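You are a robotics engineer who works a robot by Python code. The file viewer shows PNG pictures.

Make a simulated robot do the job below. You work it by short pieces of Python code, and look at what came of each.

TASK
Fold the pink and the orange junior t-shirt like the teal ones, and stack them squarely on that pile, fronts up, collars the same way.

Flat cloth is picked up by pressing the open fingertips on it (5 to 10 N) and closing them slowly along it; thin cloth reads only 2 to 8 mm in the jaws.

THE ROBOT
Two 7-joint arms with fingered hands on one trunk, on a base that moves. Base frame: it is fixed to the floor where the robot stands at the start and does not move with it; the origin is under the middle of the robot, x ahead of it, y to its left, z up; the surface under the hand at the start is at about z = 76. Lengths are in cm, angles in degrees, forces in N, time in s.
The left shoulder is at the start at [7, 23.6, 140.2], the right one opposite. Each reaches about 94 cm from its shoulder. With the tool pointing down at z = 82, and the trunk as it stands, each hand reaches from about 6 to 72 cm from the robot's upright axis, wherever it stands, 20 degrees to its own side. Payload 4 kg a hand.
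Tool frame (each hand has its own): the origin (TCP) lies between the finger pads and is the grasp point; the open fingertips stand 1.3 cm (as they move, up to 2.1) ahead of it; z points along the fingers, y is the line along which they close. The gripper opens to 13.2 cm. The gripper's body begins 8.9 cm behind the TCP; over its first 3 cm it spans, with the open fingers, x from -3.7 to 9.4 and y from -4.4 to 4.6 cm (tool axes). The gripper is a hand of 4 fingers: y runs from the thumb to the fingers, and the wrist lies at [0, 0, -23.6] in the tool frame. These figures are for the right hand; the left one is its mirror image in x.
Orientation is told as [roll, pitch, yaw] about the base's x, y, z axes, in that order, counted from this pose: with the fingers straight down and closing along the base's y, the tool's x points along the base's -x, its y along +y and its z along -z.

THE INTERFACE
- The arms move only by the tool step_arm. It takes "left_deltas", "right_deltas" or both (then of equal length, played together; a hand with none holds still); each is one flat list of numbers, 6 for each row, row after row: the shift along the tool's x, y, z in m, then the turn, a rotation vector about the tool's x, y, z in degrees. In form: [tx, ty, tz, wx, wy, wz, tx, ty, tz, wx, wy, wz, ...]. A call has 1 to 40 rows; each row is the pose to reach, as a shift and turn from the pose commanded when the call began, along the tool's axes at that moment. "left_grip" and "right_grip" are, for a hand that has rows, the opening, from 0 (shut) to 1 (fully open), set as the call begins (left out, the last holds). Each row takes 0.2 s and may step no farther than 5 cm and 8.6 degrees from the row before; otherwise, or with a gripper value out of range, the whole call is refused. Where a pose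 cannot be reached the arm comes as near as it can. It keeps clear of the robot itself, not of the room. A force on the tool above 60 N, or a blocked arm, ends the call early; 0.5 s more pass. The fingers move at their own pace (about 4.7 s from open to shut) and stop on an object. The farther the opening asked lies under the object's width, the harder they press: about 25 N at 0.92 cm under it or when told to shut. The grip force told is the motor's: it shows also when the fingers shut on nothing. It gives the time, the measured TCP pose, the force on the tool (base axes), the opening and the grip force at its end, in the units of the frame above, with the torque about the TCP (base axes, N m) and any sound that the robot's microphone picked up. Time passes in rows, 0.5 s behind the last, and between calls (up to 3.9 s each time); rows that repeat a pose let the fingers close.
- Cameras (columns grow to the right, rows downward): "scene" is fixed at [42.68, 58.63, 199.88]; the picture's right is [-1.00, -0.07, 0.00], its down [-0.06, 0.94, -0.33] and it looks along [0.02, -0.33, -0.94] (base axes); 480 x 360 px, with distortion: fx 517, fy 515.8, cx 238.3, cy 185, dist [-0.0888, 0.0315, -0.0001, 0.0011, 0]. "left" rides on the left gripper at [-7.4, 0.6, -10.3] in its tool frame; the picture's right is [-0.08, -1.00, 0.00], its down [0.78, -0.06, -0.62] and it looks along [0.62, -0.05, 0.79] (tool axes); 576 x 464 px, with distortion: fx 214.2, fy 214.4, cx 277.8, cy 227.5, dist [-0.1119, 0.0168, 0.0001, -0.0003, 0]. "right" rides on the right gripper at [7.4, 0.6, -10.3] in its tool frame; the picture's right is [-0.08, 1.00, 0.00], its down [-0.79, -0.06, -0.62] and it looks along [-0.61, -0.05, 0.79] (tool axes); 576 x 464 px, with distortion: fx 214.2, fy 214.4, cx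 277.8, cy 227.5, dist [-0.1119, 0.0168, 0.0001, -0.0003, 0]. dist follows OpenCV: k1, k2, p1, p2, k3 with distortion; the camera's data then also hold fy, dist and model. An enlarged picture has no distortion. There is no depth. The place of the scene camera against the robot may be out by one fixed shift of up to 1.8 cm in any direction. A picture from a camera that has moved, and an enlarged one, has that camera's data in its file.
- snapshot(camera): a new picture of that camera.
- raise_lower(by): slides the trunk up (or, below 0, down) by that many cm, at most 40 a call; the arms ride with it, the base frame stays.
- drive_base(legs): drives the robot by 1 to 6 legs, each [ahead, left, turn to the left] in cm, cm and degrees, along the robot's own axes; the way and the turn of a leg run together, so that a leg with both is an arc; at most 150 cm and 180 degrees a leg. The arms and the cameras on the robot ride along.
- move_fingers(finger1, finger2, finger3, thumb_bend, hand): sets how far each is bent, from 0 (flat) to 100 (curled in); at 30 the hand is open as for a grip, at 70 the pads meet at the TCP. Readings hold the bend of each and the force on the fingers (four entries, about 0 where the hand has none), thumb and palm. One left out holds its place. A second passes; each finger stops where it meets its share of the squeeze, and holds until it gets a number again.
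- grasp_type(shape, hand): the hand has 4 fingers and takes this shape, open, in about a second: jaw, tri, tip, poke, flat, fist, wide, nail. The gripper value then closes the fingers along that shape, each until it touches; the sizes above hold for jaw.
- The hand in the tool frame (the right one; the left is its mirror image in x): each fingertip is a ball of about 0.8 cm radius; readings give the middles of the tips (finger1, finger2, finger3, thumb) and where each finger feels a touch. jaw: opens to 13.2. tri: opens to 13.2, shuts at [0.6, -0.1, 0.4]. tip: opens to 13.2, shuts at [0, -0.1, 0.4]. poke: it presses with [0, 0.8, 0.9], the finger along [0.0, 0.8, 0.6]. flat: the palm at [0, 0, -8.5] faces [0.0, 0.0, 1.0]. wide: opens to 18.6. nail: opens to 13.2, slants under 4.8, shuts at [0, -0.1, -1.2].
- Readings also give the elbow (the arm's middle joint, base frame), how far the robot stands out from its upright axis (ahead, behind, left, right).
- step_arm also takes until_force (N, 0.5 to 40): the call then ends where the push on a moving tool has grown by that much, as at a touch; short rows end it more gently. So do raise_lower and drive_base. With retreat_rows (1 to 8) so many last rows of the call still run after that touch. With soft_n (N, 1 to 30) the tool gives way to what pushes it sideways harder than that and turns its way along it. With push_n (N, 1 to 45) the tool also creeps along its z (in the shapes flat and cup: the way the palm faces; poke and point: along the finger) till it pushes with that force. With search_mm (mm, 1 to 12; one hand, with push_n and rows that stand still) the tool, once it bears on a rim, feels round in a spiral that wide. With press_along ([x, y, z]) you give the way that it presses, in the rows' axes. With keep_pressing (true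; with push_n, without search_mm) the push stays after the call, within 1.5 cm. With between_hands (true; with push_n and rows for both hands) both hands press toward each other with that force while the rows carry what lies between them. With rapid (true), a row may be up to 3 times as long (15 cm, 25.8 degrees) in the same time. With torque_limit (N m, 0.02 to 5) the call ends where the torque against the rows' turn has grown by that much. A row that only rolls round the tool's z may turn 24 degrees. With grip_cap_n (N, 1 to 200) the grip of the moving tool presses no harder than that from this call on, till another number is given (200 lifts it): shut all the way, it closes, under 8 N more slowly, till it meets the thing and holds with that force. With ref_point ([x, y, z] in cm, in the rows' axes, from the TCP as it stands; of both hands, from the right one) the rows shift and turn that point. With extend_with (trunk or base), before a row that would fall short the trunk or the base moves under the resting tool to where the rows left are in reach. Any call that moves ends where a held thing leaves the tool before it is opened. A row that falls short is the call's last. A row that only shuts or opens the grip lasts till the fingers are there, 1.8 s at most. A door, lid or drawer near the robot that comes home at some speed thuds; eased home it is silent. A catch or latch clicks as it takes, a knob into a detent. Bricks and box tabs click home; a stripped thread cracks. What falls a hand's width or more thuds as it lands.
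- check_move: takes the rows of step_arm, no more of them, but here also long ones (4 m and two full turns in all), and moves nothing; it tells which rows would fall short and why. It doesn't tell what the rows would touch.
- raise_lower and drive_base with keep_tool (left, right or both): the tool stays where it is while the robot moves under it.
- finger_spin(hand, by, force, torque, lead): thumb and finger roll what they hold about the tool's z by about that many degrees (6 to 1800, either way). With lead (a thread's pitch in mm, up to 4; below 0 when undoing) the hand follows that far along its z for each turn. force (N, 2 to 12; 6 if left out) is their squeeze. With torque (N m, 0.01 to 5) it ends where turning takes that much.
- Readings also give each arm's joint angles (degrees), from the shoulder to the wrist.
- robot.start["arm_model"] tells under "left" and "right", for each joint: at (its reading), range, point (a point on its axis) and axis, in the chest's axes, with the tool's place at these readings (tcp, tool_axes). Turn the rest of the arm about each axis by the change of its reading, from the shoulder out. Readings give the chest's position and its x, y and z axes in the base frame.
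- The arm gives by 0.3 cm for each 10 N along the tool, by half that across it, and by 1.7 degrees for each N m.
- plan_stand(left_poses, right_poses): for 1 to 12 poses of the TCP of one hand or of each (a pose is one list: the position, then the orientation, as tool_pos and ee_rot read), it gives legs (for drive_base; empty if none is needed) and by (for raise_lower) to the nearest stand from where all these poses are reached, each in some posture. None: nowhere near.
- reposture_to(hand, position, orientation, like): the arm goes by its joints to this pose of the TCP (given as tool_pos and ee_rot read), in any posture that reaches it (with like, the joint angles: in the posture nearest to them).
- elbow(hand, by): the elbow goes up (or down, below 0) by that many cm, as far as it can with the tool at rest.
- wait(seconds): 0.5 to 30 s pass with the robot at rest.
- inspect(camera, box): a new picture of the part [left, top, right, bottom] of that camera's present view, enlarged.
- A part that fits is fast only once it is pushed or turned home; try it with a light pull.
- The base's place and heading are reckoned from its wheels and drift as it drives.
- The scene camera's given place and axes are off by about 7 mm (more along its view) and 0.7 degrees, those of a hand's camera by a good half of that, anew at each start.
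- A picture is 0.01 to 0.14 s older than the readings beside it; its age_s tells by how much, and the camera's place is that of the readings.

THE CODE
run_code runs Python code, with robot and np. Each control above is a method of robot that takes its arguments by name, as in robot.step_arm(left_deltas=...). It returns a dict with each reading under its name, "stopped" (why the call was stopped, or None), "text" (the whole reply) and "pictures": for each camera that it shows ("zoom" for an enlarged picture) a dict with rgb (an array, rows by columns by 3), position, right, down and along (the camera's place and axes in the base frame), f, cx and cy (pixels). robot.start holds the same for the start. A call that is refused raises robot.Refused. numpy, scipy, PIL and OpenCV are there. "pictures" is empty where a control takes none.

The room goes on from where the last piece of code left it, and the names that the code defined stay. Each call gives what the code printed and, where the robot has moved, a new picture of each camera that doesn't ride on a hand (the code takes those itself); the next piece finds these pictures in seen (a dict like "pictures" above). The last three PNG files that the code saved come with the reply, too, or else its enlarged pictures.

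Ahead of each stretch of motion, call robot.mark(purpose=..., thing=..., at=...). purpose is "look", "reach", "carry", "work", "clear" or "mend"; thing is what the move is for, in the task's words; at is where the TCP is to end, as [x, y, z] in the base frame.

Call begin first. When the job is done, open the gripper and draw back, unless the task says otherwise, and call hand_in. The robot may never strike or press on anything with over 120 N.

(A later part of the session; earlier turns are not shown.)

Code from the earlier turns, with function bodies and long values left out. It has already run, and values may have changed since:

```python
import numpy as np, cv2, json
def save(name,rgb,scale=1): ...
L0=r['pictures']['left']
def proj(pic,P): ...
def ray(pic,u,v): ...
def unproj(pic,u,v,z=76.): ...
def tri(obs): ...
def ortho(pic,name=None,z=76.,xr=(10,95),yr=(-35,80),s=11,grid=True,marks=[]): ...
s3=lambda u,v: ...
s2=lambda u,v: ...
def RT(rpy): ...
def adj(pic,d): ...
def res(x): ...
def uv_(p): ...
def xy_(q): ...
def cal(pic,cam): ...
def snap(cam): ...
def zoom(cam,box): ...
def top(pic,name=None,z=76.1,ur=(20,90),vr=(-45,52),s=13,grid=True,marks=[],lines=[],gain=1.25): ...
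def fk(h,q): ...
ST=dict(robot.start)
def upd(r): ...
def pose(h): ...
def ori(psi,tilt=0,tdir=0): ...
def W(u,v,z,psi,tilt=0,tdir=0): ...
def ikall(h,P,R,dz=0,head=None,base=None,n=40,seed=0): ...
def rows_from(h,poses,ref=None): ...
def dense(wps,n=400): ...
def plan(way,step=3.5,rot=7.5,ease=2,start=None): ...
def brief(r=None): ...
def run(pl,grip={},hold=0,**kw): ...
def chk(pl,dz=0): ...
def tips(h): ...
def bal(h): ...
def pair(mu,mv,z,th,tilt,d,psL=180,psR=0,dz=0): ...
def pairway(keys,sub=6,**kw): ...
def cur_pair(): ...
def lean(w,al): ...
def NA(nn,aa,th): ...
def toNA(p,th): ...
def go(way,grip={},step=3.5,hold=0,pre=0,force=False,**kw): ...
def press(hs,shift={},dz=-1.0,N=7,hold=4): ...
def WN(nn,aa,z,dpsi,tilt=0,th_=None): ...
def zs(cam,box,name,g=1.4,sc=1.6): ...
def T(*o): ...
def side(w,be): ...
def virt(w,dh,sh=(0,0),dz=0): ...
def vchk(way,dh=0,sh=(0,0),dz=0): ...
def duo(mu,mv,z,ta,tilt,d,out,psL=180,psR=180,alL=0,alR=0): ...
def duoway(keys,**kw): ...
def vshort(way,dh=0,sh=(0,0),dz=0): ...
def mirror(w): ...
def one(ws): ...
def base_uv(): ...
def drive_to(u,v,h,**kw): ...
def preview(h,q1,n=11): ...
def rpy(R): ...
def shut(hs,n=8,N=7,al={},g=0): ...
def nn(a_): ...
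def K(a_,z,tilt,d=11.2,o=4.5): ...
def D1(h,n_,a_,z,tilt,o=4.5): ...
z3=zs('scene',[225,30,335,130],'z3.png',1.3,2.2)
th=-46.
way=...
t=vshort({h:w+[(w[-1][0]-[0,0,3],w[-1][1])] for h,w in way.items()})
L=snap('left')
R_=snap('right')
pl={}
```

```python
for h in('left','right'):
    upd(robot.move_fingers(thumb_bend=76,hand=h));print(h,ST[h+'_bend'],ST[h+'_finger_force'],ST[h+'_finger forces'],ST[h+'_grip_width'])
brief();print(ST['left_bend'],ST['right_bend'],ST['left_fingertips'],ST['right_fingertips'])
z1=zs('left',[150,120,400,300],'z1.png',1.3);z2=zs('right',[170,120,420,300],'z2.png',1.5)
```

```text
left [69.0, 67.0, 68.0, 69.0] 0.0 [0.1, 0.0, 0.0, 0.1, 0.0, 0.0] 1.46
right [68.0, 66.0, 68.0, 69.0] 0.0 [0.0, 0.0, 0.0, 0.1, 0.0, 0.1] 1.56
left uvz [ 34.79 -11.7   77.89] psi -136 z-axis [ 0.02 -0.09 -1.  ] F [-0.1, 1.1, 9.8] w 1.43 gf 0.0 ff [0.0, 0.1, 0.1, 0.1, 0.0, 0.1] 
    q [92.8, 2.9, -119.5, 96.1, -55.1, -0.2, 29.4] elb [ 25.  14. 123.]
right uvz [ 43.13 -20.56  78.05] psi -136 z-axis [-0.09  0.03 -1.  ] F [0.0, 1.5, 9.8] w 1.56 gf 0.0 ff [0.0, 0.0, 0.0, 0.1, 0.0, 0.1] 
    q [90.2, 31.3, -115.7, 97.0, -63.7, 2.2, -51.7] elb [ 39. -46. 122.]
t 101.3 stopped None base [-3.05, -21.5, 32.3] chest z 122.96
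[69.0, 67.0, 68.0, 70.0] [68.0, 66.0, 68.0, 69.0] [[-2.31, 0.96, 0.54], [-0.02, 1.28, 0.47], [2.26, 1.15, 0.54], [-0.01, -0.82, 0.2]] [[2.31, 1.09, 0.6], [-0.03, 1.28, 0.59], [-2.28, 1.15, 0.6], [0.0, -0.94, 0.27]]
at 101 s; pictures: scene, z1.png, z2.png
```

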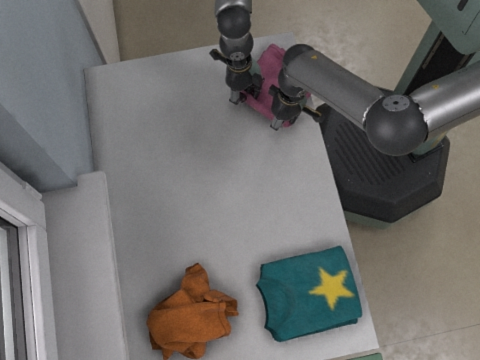

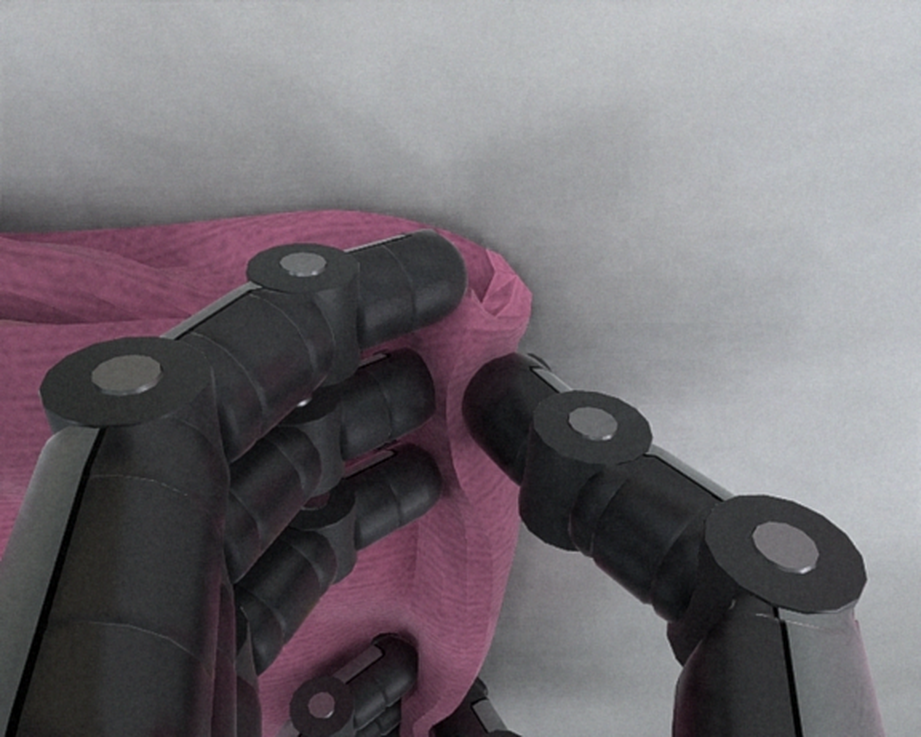

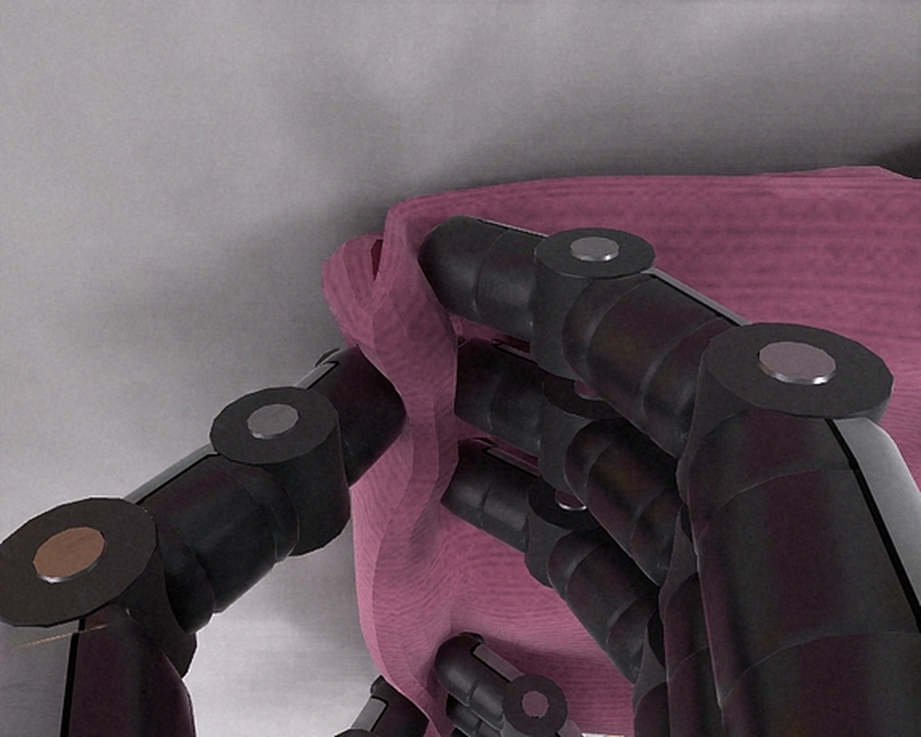

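```python
k=lambda a_,z,tilt,ta_=44.:[*NA(38.65,a_,th),z,ta_,tilt,12.0,4.5]
print(toNA(uv_(pose('left')[0]),th),toNA(uv_(pose('right')[0]),th))
way=duoway([k(17,80.5,-2),k(18,86,4),k(19,91,10)])
robot.mark(purpose='carry',thing='pink t-shirt',at=list(xy_([30,27.4,82])))
r=go(way,step=2.0)
L=snap('left');R_=snap('right');save('l.png',L['rgb'],1.5);save('r.png',np.clip(R_['rgb']*1.4,0,255).astype(np.uint8),1.5)
Lc=cal(L0,'left')
for p in[(90,620),(140,680),(420,715),(560,705),(595,715),(530,710),(950,545),(895,572)]: print(p,uv_(unproj(Lc,*s2(*p),0)).round(0))
```

```text
[32.58 16.89] [44.75 16.74]
left uvz [ 36.25 -10.34  90.64] psi -136 z-axis [ 0.18  0.07 -0.98] F [0.1, -0.4, -0.8] w 1.22 gf 0.1 ff [0.0, 0.0, 0.0, 0.1, 0.0, 0.0] 
    q [108.3, 1.2, -111.9, 106.9, -68.0, 0.9, 40.4] elb [ 24.  12. 133.]
right uvz [ 44.6  -19.12  90.65] psi -136 z-axis [ 0.07  0.18 -0.98] F [-0.2, 0.2, -0.6] w 1.48 gf 0.0 ff [0.0, 0.0, 0.0, 0.1, 0.0, 0.0] 
    q [101.6, 41.1, -108.2, 113.1, -66.7, 0.1, -45.4] elb [ 38. -52. 128.]
t 103.6 stopped None base [-3.05, -21.5, 32.3] chest z 123.14
(90, 620) [-109.  334.    0.]
(140, 680) [-188.  374.    0.]
(420, 715) [-254.  173.    0.]
(560, 705) [-251.   69.    0.]
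(595, 715) [-275.   48.    0.]
(530, 710) [-256.   91.    0.]
(950, 545) [-125. -141.   -0.]
(895, 572) [-140. -118.    0.]
at 104 s; pictures: scene, l.png, r.png
```

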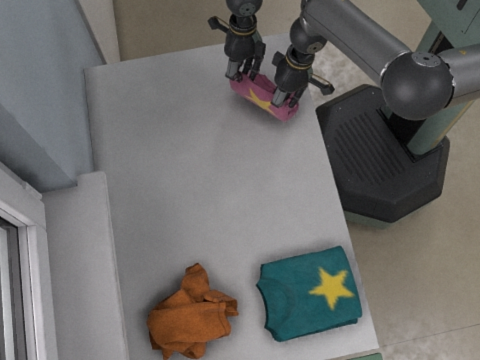

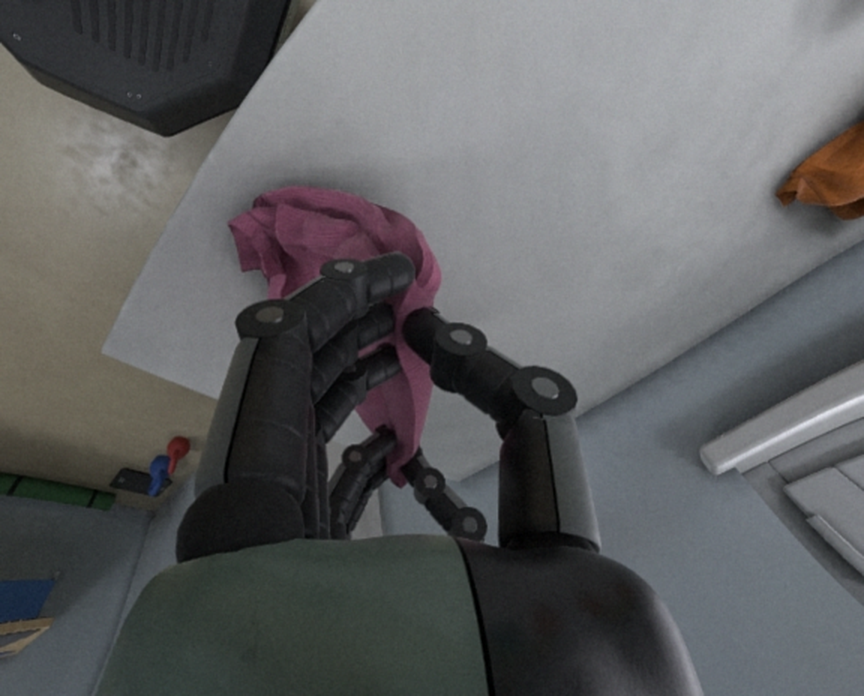

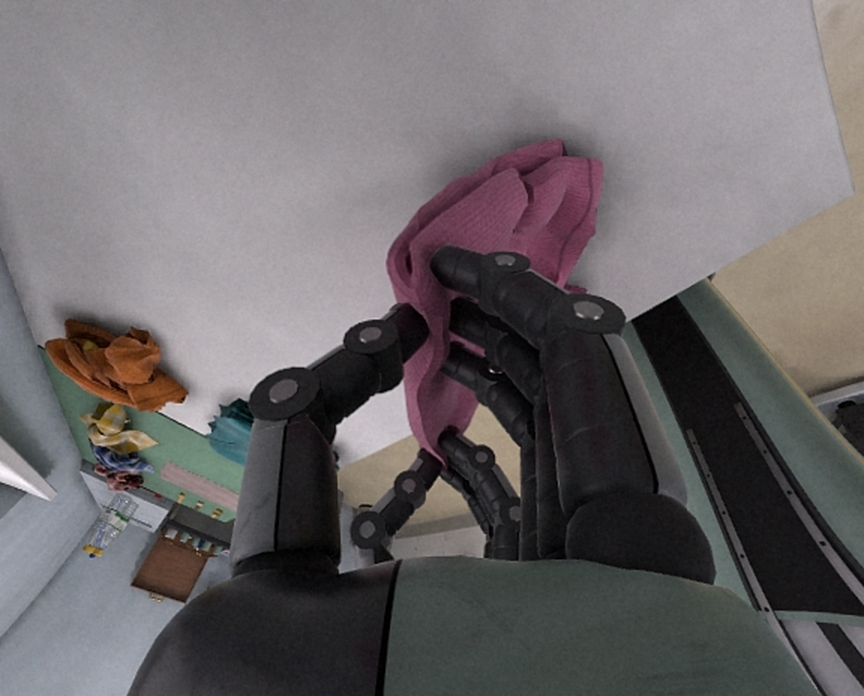

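```python
upd(robot.raise_lower(by=12));brief()
kp=lambda u,z,tilt,v=33.3:[u,v,z,0,tilt,12.0,4.5]
wy=duoway([kp(49,103,15),kp(49,100,18),kp(40,91,28),kp(30,82,35),kp(29.5,82,0),kp(23,81.5,-3)])
b=base_uv()
for (u,v,h) in((-8,30,0),(-8,24,0),(-8,24,8),(-8,17,8),(-11,24,5),(-11,17,12)):
    print((u,v,h),vshort(wy,h-b[2],(u-b[0],v-b[1])))
z1=zs('left',[150,100,400,340],'z1.png',1.3);z2=zs('right',[200,60,450,320],'z2.png',1.5);z3=zs('scene',[200,10,340,130],'z3.png',1.3,2.2)
```

```text
left uvz [ 36.36 -10.4  102.54] psi -136 z-axis [ 0.17  0.07 -0.98] F [0.3, -0.4, -0.8] w 1.22 gf 0.0 ff [0.1, 0.1, 0.1, 0.0, 0.1, 0.0] 
    q [108.5, 1.1, -112.1, 106.9, -67.7, 1.2, 40.4] elb [ 24.  12. 145.]
right uvz [ 44.74 -19.16 102.46] psi -136 z-axis [ 0.07  0.18 -0.98] F [-0.4, 0.4, -0.2] w 1.48 gf 0.1 ff [0.0, 0.0, 0.0, 0.1, 0.1, 0.0] 
    q [102.1, 41.0, -109.0, 113.1, -66.1, 0.3, -45.4] elb [ 38. -52. 140.]
t 106.0 stopped None base [-3.05, -21.5, 32.3] chest z 135.05
(-8, 30, 0) OK
(-8, 24, 0) OK
(-8, 24, 8) OK
(-8, 17, 8) OK
(-11, 24, 5) OK
(-11, 17, 12) OK
at 107 s; pictures: scene, z1.png, z2.png, z3.png
```

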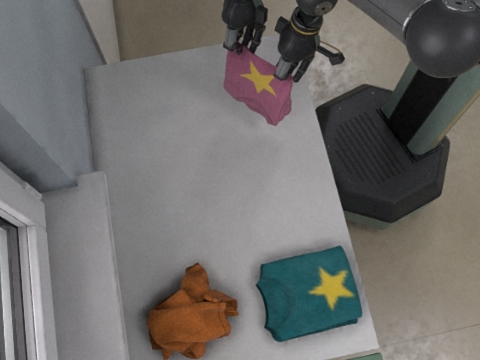

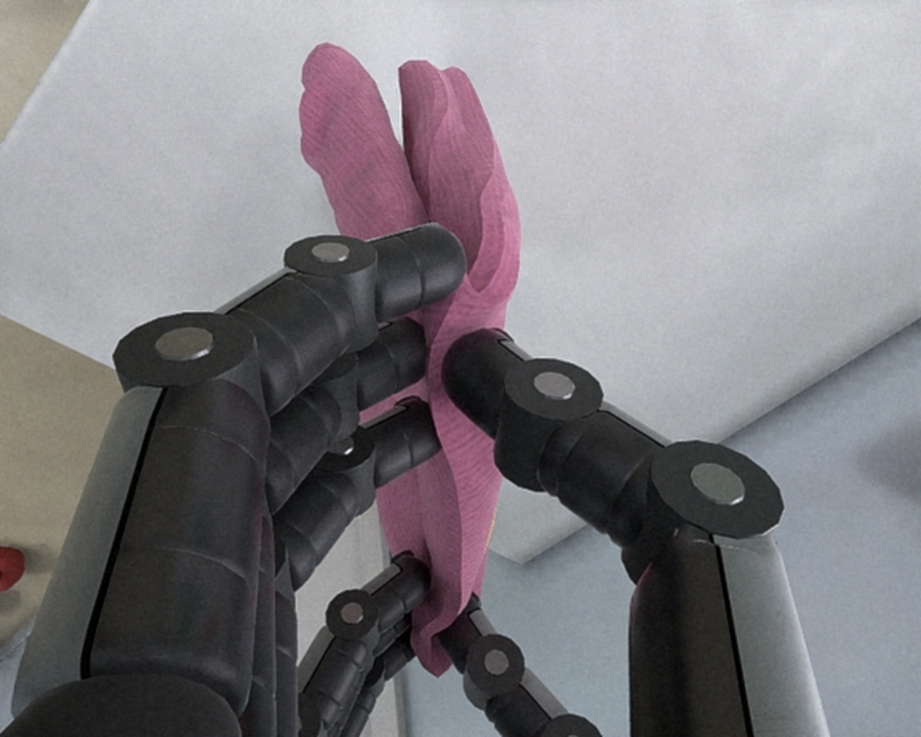

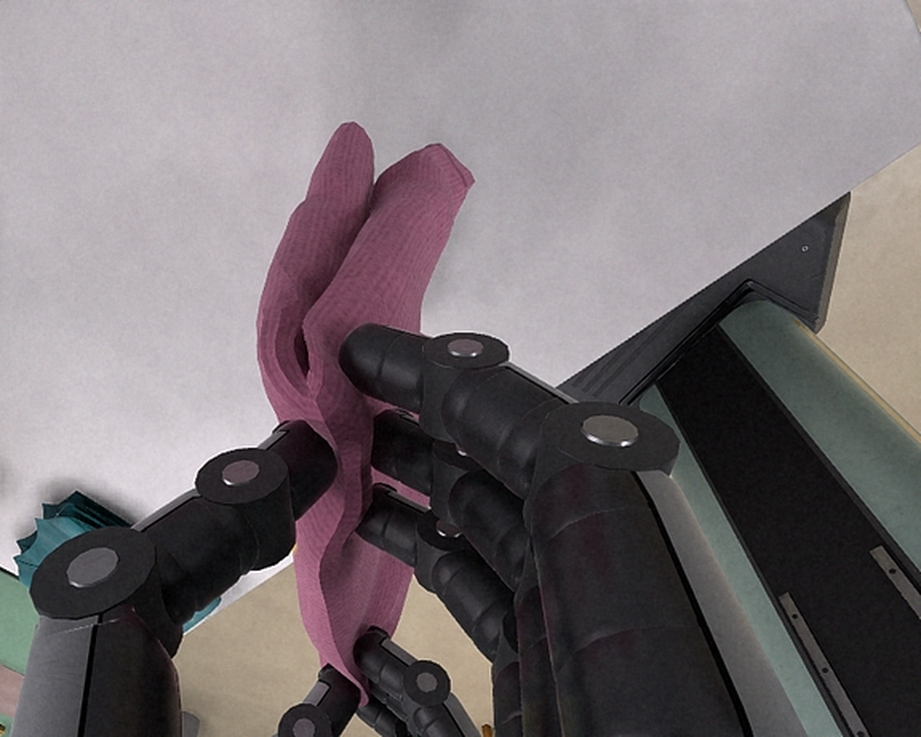

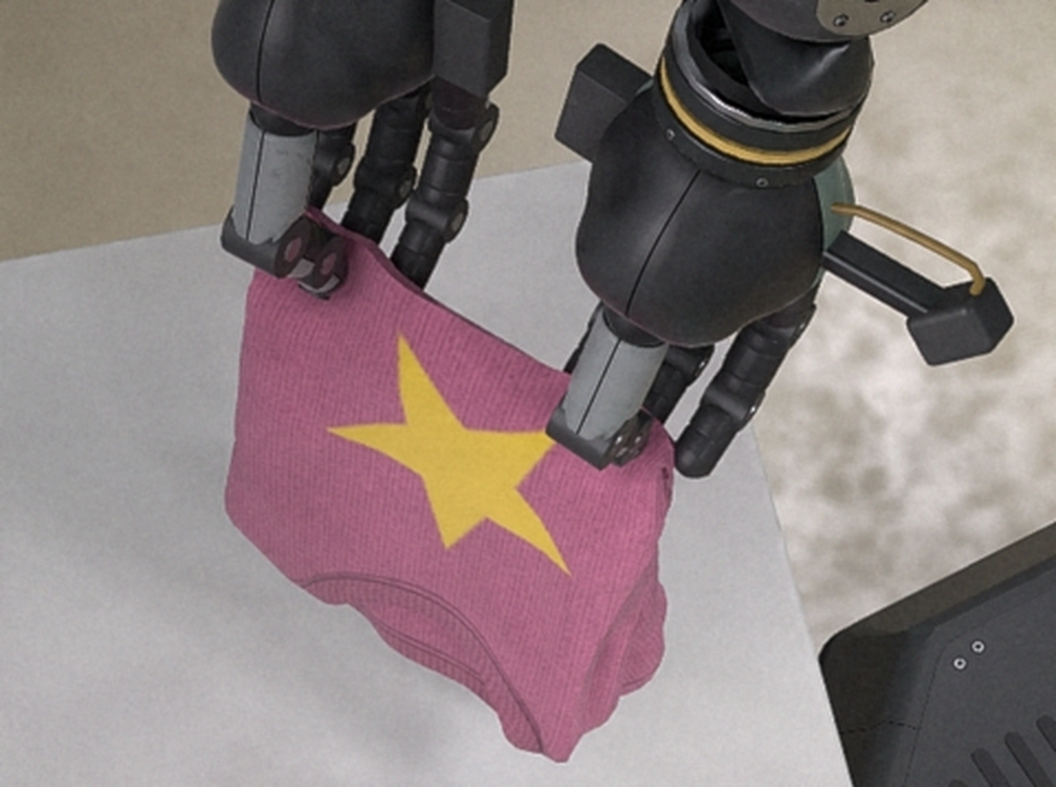

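```python
m=(uv_(pose('left')[0])+uv_(pose('right')[0]))/2;print('mid',toNA(m,th),m[2])
print('shoulder L',T((z3,2.2,565,760),(z1,1.6,415,62)))
print('shoulder R',T((z3,2.2,228,510),(z2,1.6,350,123)))
def onplane(pic,s,u,v,a0):
    d=uv_(ray(pic,(u+.5)/s-.5,(v+.5)/s-.5));o=uv_(pic['position']);t=(a0-toNA(o,th)[1])/toNA(d,th)[1];p=o+t*d;return toNA(p,th),p[2].round(1)
for nm,p in dict(tipR=(325,602),tipL=(505,738),star=(447,547),legR=(400,333),armR=(327,430),armL=(571,575)).items(): print(nm,onplane(z3,2.2,*p,20.3),onplane(z3,2.2,*p,21.3))
drive_to(-8,22,5)
```

```text
mid [38.8 18.9] 102.5
shoulder L (array([37.21, -8.88, 80.32]), array([32.23, 20.6 ]), array([0.03, 0.03]))
shoulder R (array([ 48.4 , -20.8 ,  83.04]), array([48.58, 20.37]), array([0.07, 0.07]))
tipR (array([43.9, 20.3]), np.float64(80.4)) (array([43.19, 21.3 ]), np.float64(82.6))
tipL (array([35.13, 20.3 ]), np.float64(78.3)) (array([34.59, 21.3 ]), np.float64(80.7))
star (array([38.38, 20.3 ]), np.float64(90.4)) (array([37.78, 21.3 ]), np.float64(92.5))
legR (array([40.73, 20.3 ]), np.float64(102.5)) (array([40.08, 21.3 ]), np.float64(104.4))
armR (array([43.75, 20.3 ]), np.float64(93.5)) (array([43.04, 21.3 ]), np.float64(95.5))
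armL (array([33.18, 20.3 ]), np.float64(93.8)) (array([32.68, 21.3 ]), np.float64(95.8))
leg [  8.6  41.2 -12.3] base uvh [-8.08 22.65  5.6 ]
left uvz [ 37.91  22.49 102.64] psi -148 z-axis [ 0.19  0.04 -0.98] F [0.2, -0.8, -0.3] w 1.2 gf 0.2 ff [0.0, 0.0, 0.1, 0.0, 0.1, 0.1] 
    q [108.6, 1.1, -112.0, 107.0, -67.8, 1.2, 40.5] elb [ 30.  47. 145.]
right uvz [ 44.3   12.24 102.63] psi -148 z-axis [ 0.1   0.16 -0.98] F [-0.1, 0.6, -0.4] w 1.46 gf 0.0 ff [0.1, 0.0, 0.0, 0.1, 0.0, 0.1] 
    q [102.3, 41.0, -108.9, 113.2, -66.2, 0.3, -45.2] elb [ 31. -18. 140.]
t 110.0 stopped None base [-13.67, 19.79, 20.6] chest z 135.04
at 110 s; pictures: scene
```

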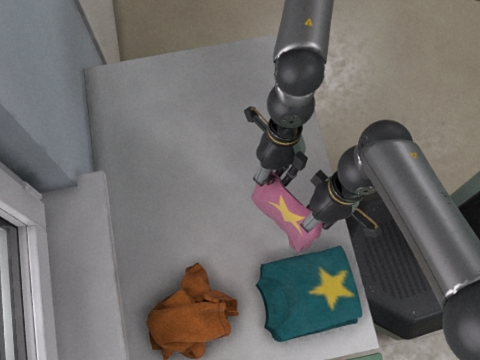

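```python
mid=(uv_(pose('left')[0])+uv_(pose('right')[0]))/2;print(mid)
way=duoway([[44,23,105,20,13,12.05,4.5],[51,34.3,105,2.5,16,12.05,4.5]])
r=go(way,step=2.2)
L=snap('left');R_=snap('right');S=snap('scene')
top(L,'l.png',z=79.2,ur=(20,60),vr=(15,52),s=22);top(R_,'r.png',z=79.2,ur=(20,60),vr=(15,52),s=22,gain=1.5)
z3=zs('scene',[170,200,330,350],'z3.png',1.3,2.2)
```

```text
[ 41.11  17.37 102.63]
left uvz [ 50.76  40.53 104.96] psi -177 z-axis [ 0.28 -0.06 -0.96] F [-0.1, -1.2, -0.8] w 1.2 gf 0.0 ff [0.0, 0.1, 0.0, 0.0, 0.0, 0.0] 
    q [113.9, 27.1, -124.2, 102.2, -53.6, 2.0, -19.4] elb [ 25.  63. 147.]
right uvz [ 51.25  28.44 104.93] psi -177 z-axis [ 0.27  0.08 -0.96] F [-0.4, 0.5, -0.3] w 1.43 gf 0.0 ff [0.0, 0.1, 0.0, 0.1, 0.0, 0.0] 
    q [100.7, 11.8, -104.3, 90.3, -71.2, -5.2, -9.2] elb [ 36.  -1. 141.]
t 116.5 stopped None base [-13.68, 19.84, 20.6] chest z 135.04
at 118 s; pictures: scene, l.png, r.png, z3.png
```

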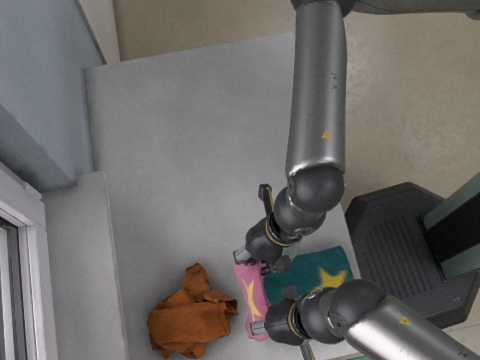

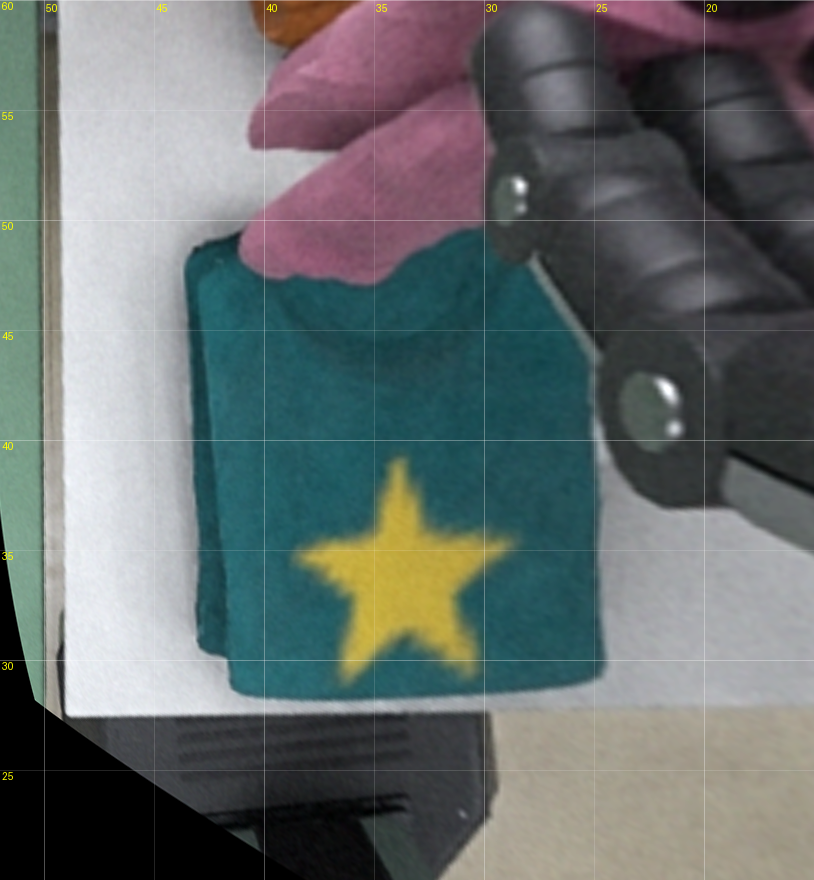

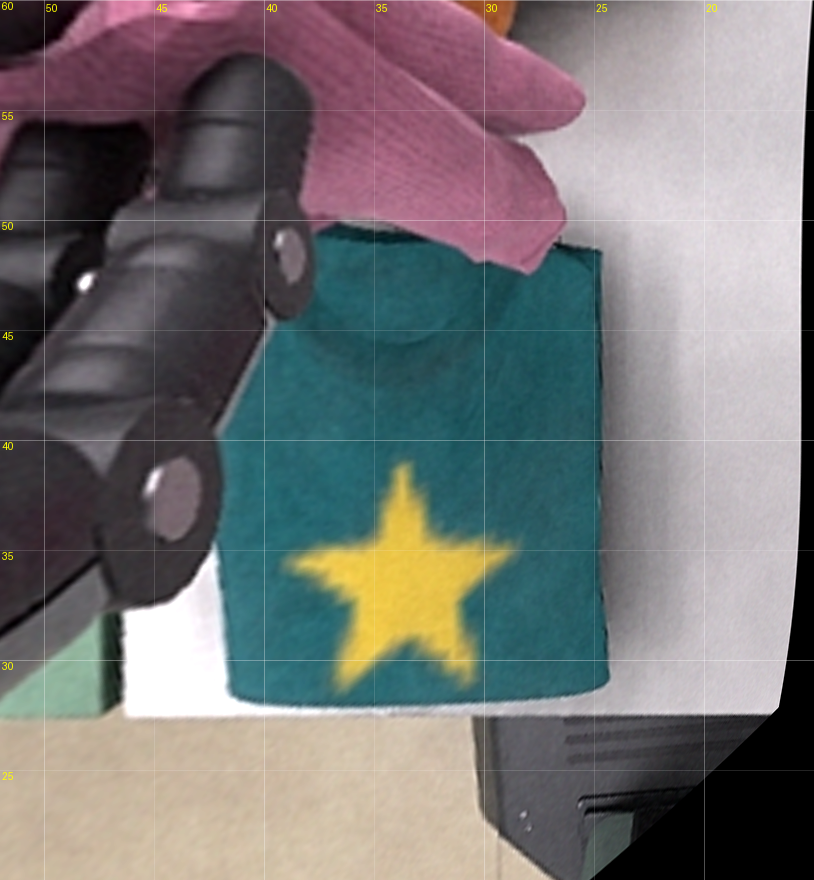

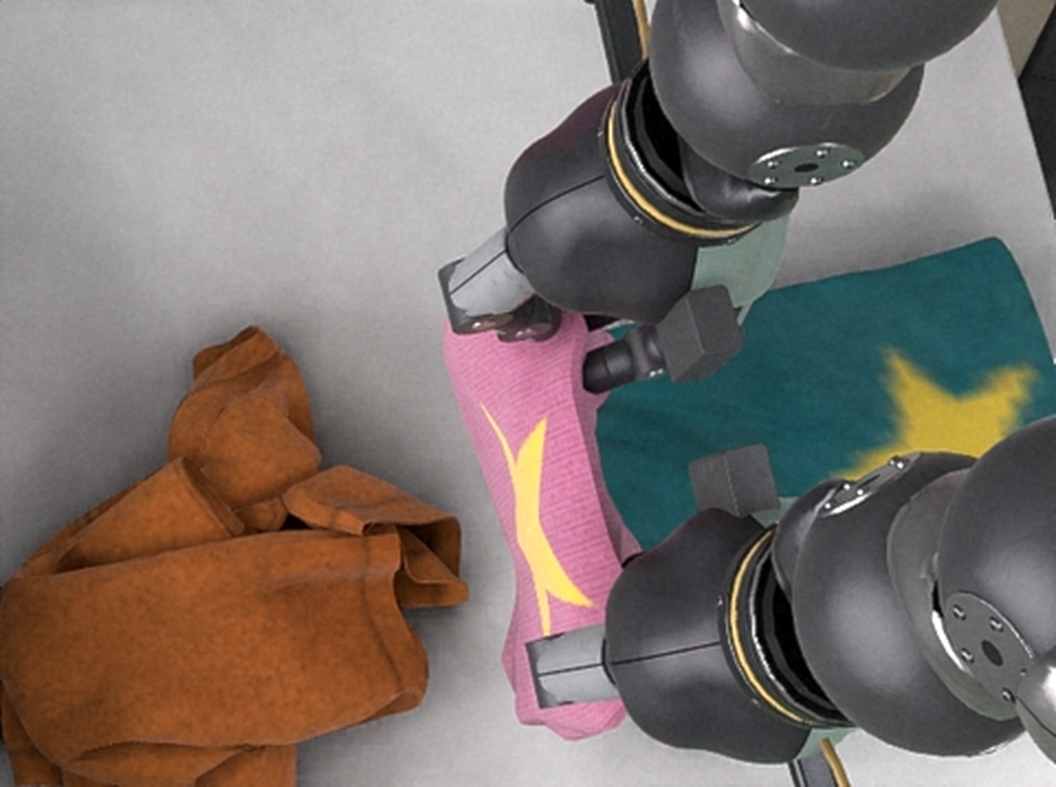

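```python
kp=lambda u,v,z,tilt:[u,v,z,2.5,tilt,12.05,4.5]
way=duoway([kp(51,34.7,101.2,17),kp(46,34.6,98,22),kp(39.3,34.3,93,30),kp(32.5,34,86.8,38),kp(28.6,33.8,82.6,42)])
r=go(way,step=1.6)
L=snap('left');R_=snap('right');save('l.png',L['rgb'],1.5);save('r.png',np.clip(R_['rgb']*1.3,0,255).astype(np.uint8),1.5)
S=zoom('scene',[235,225,395,355]);top(S,'s.png',z=80.5,ur=(20,60),vr=(15,52),s=22);
```

```text
right hand would fall short: row 23 (row 23: the arm would meet the robot's body; short by 0.8 cm and 0.0 degrees; another posture of the arm reaches the last pose; with extend_with the robot looks for a place from which the rows are in reach)
NOT MOVED
at 118 s; pictures: scene, l.png, r.png, s.png
```

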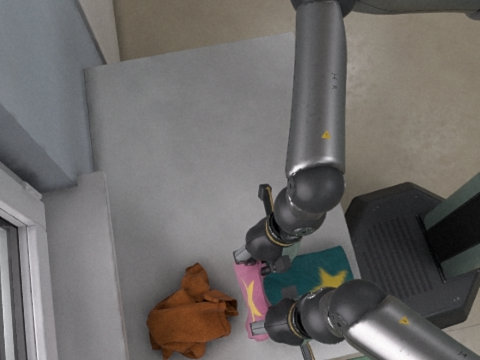

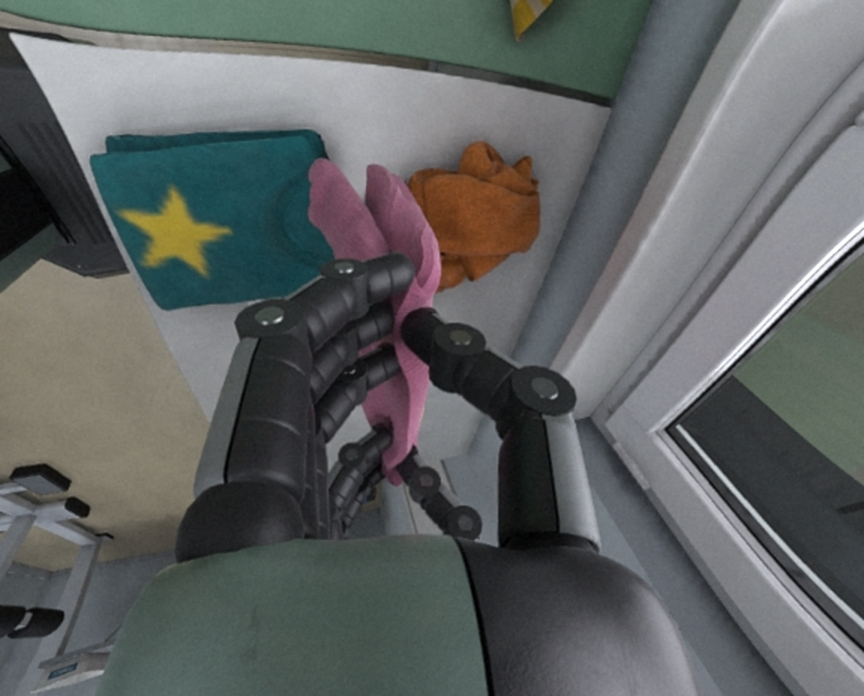

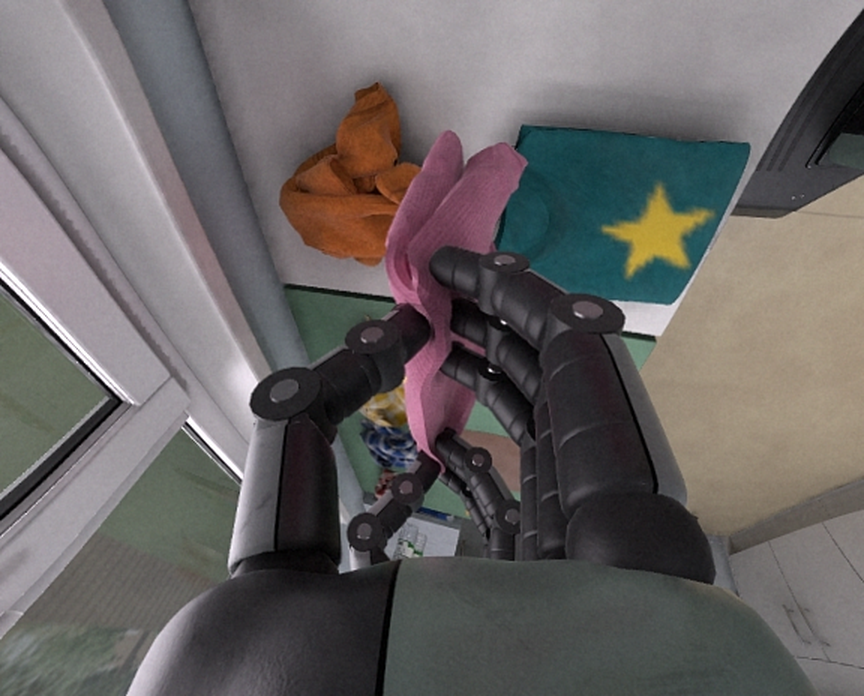

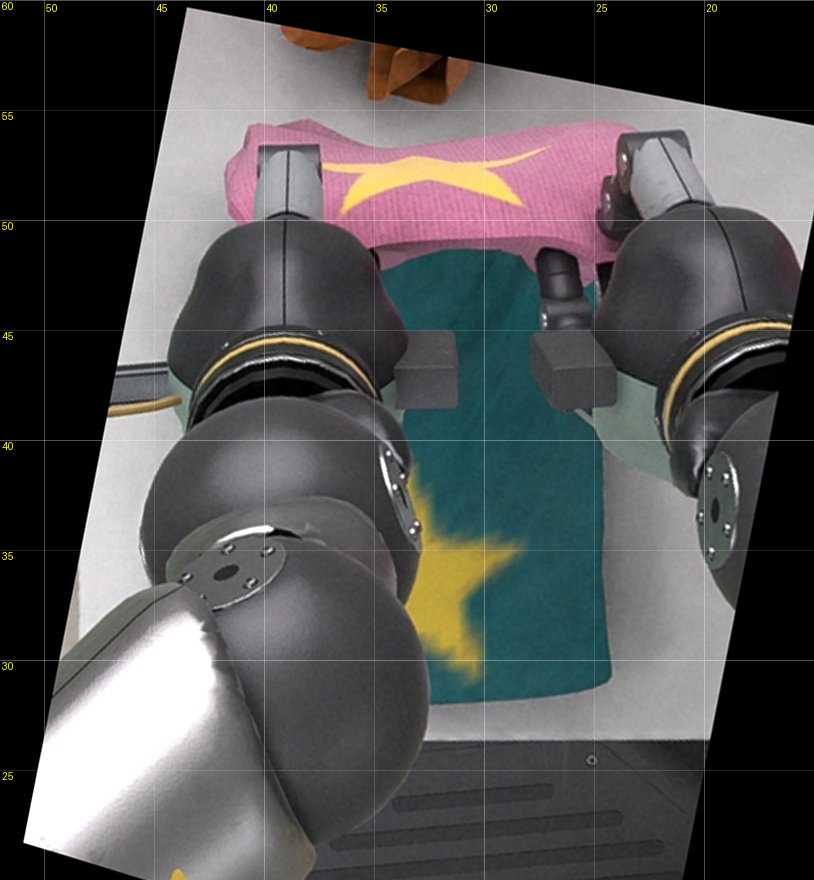

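```python
way=duoway([kp(51,34.7,101.2,17),kp(46,34.6,98,21),kp(39.3,34.3,93,27),kp(32.5,34,86.8,32),kp(28.6,33.8,82.6,34)])
r=go(way,step=1.6)
L=snap('left');R_=snap('right');save('l.png',L['rgb'],1.5);save('r.png',np.clip(R_['rgb']*1.3,0,255).astype(np.uint8),1.5)
S=zoom('scene',[235,225,395,355]);top(S,'s.png',z=80.5,ur=(20,60),vr=(15,52),s=22);
```

```text
left uvz [28.31 39.85 82.64] psi -177 z-axis [ 0.56 -0.06 -0.83] F [0.4, -1.8, -1.8] w 1.2 gf 0.0 ff [0.1, 0.0, 0.0, 0.0, 0.0, 0.0] 
    q [72.2, 38.6, -141.4, 125.6, 9.6, -67.7, -64.0] elb [ 21.  69. 124.]
right uvz [28.75 27.84 82.7 ] psi -177 z-axis [ 0.55  0.1  -0.83] F [0.3, 0.3, 0.4] w 1.4 gf 0.1 ff [0.0, 0.0, 0.1, 0.0, 0.0, 0.0] 
    q [72.1, -7.9, -128.5, 107.4, -80.4, -58.3, 40.0] elb [ 32.  10. 123.]
t 122.5 stopped None base [-13.68, 19.84, 20.6] chest z 135.09
at 123 s; pictures: scene, l.png, r.png, s.png
```

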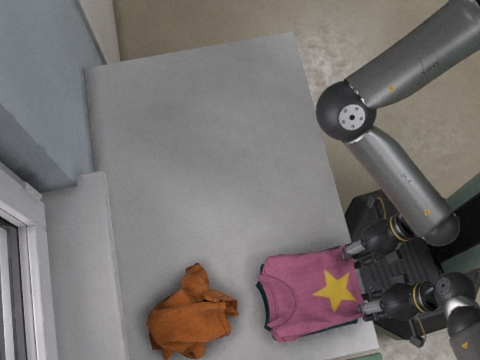

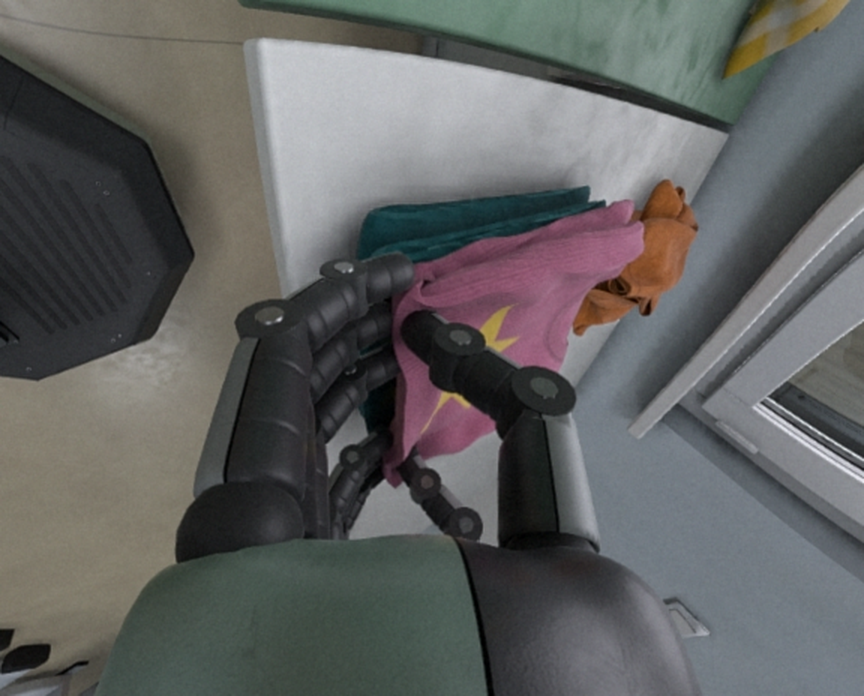

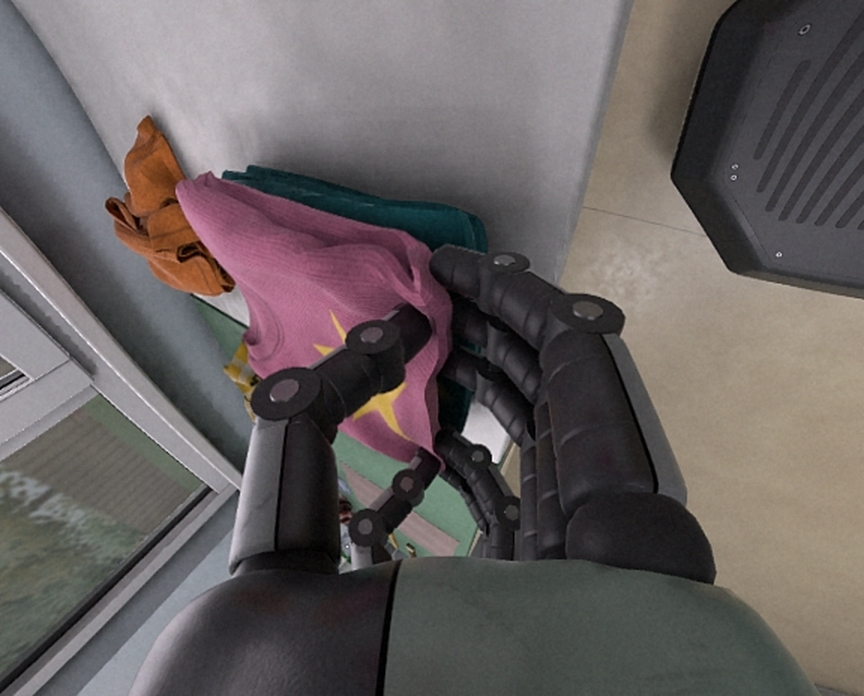

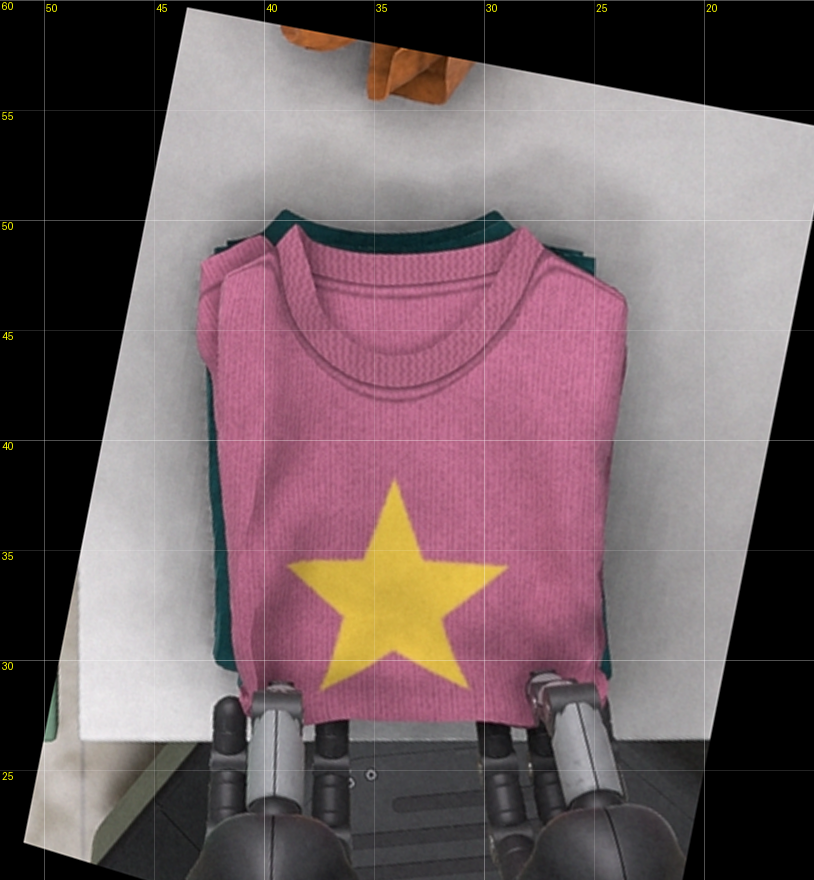

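```python
way=duoway([kp(27.6,33.8,83.5,32),kp(28.5,33.8,88,24),kp(32,33.3,93,12)])
robot.mark(purpose='clear',thing='pink t-shirt',at=list(way['right'][-1][0]))
r=go(way,step=2.2,pre=6,grip=dict(left=.36,right=.36))
L=snap('left');R_=snap('right');save('l.png',L['rgb'],1.5);save('r.png',np.clip(R_['rgb']*1.3,0,255).astype(np.uint8),1.5)
S=zoom('scene',[235,225,395,355]);top(S,'s.png',z=81,ur=(20,60),vr=(15,52),s=22);
```

```text
left uvz [31.71 39.27 93.03] psi -177 z-axis [ 0.21 -0.06 -0.97] F [-0.2, -0.7, -0.6] w 4.68 gf 0.0 ff [0.0, 0.0, 0.0, 0.1, 0.0, 0.0] 
    q [77.0, 39.9, -98.6, 127.0, -76.0, -29.8, -9.3] elb [ 22.  69. 128.]
right uvz [32.31 27.26 93.02] psi -177 z-axis [ 0.2   0.09 -0.98] F [-0.3, -0.3, -0.1] w 4.78 gf 0.0 ff [0.0, 0.0, 0.0, 0.0, 0.0, 0.1] 
    q [93.1, 8.1, -115.3, 116.4, -65.6, -21.0, 18.2] elb [ 36.   1. 136.]
t 127.0 stopped None base [-13.68, 19.84, 20.6] chest z 135.03
at 127 s; pictures: scene, l.png, r.png, s.png
```

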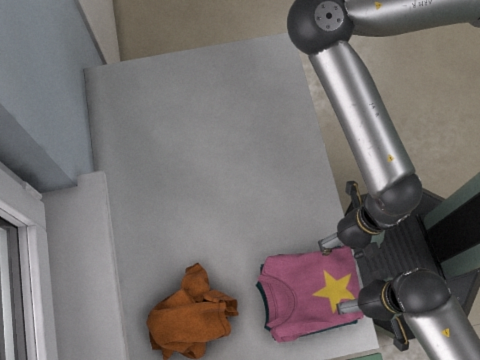

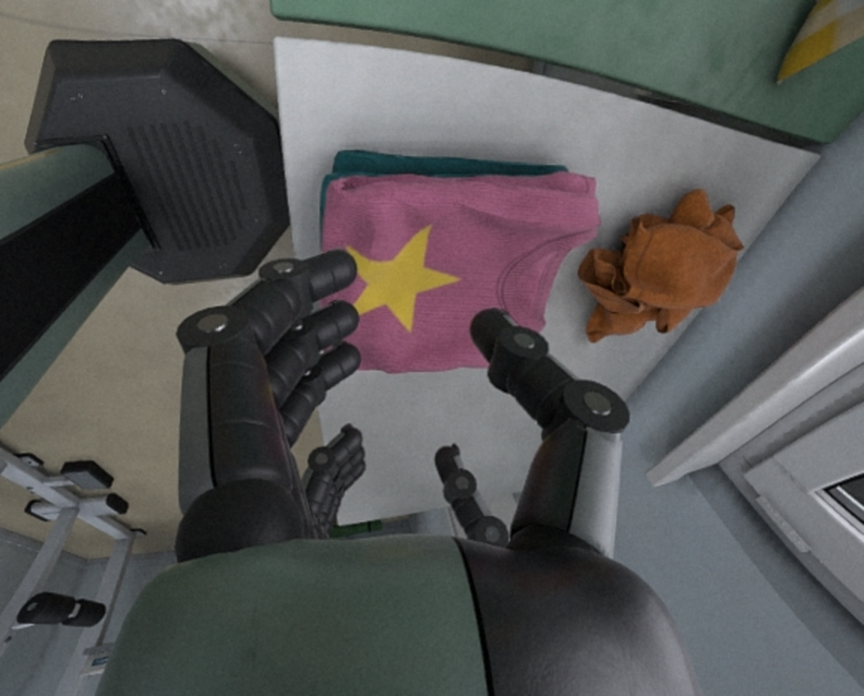

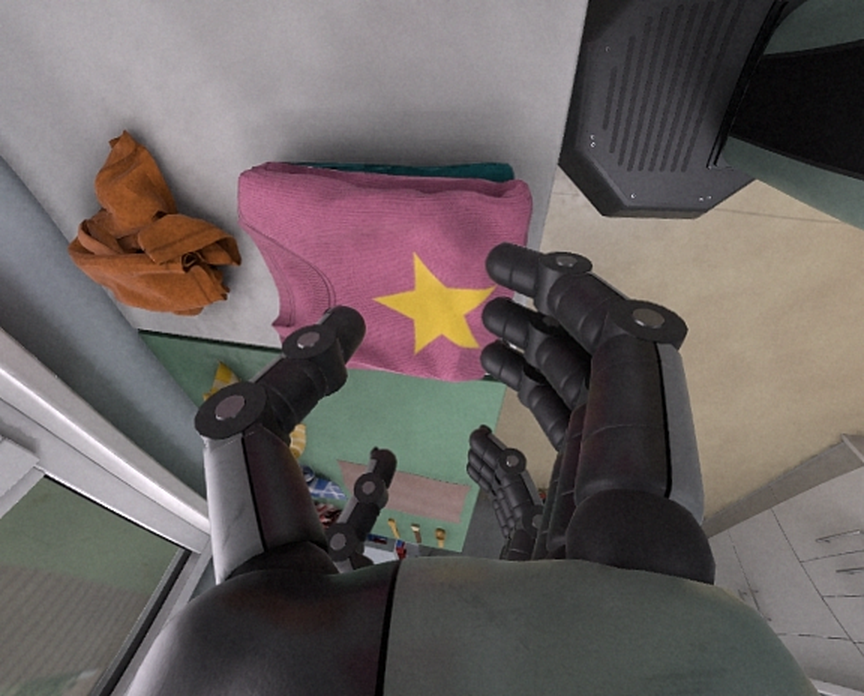

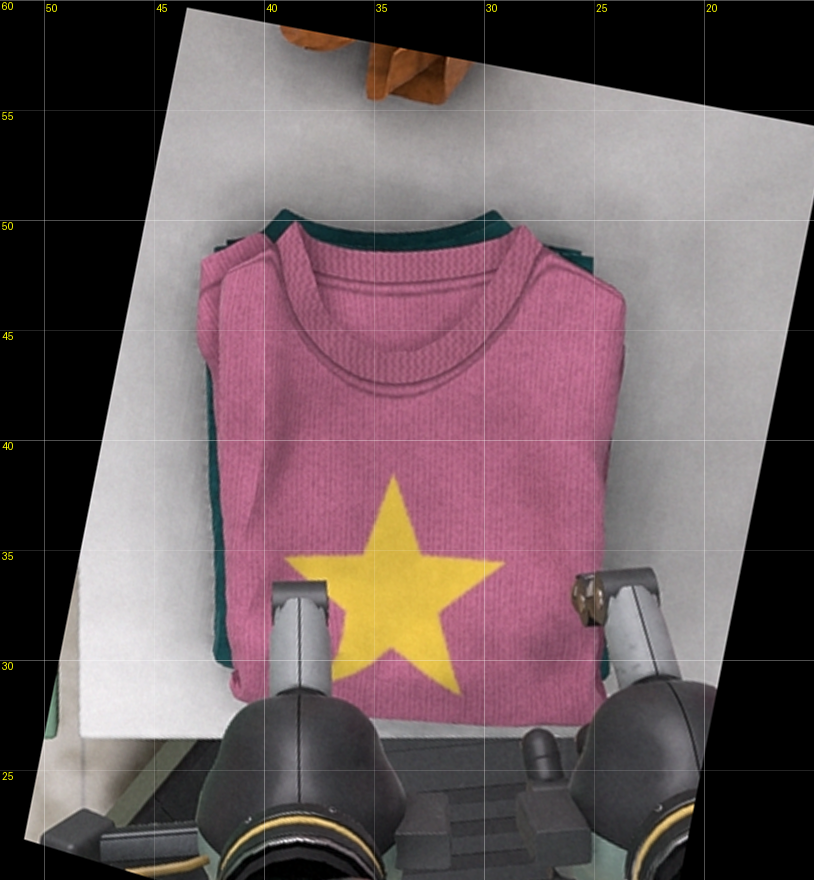

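```python
Oa=zs('left',[378,115,505,235],'z1.png',1.4,1.9);Ob=zs('right',[40,80,170,218],'z2.png',1.5,1.9);Oc=zs('scene',[140,255,245,360],'z3.png',1.5,2.4)
```

```text
at 127 s; pictures: z1.png, z2.png, z3.png
```

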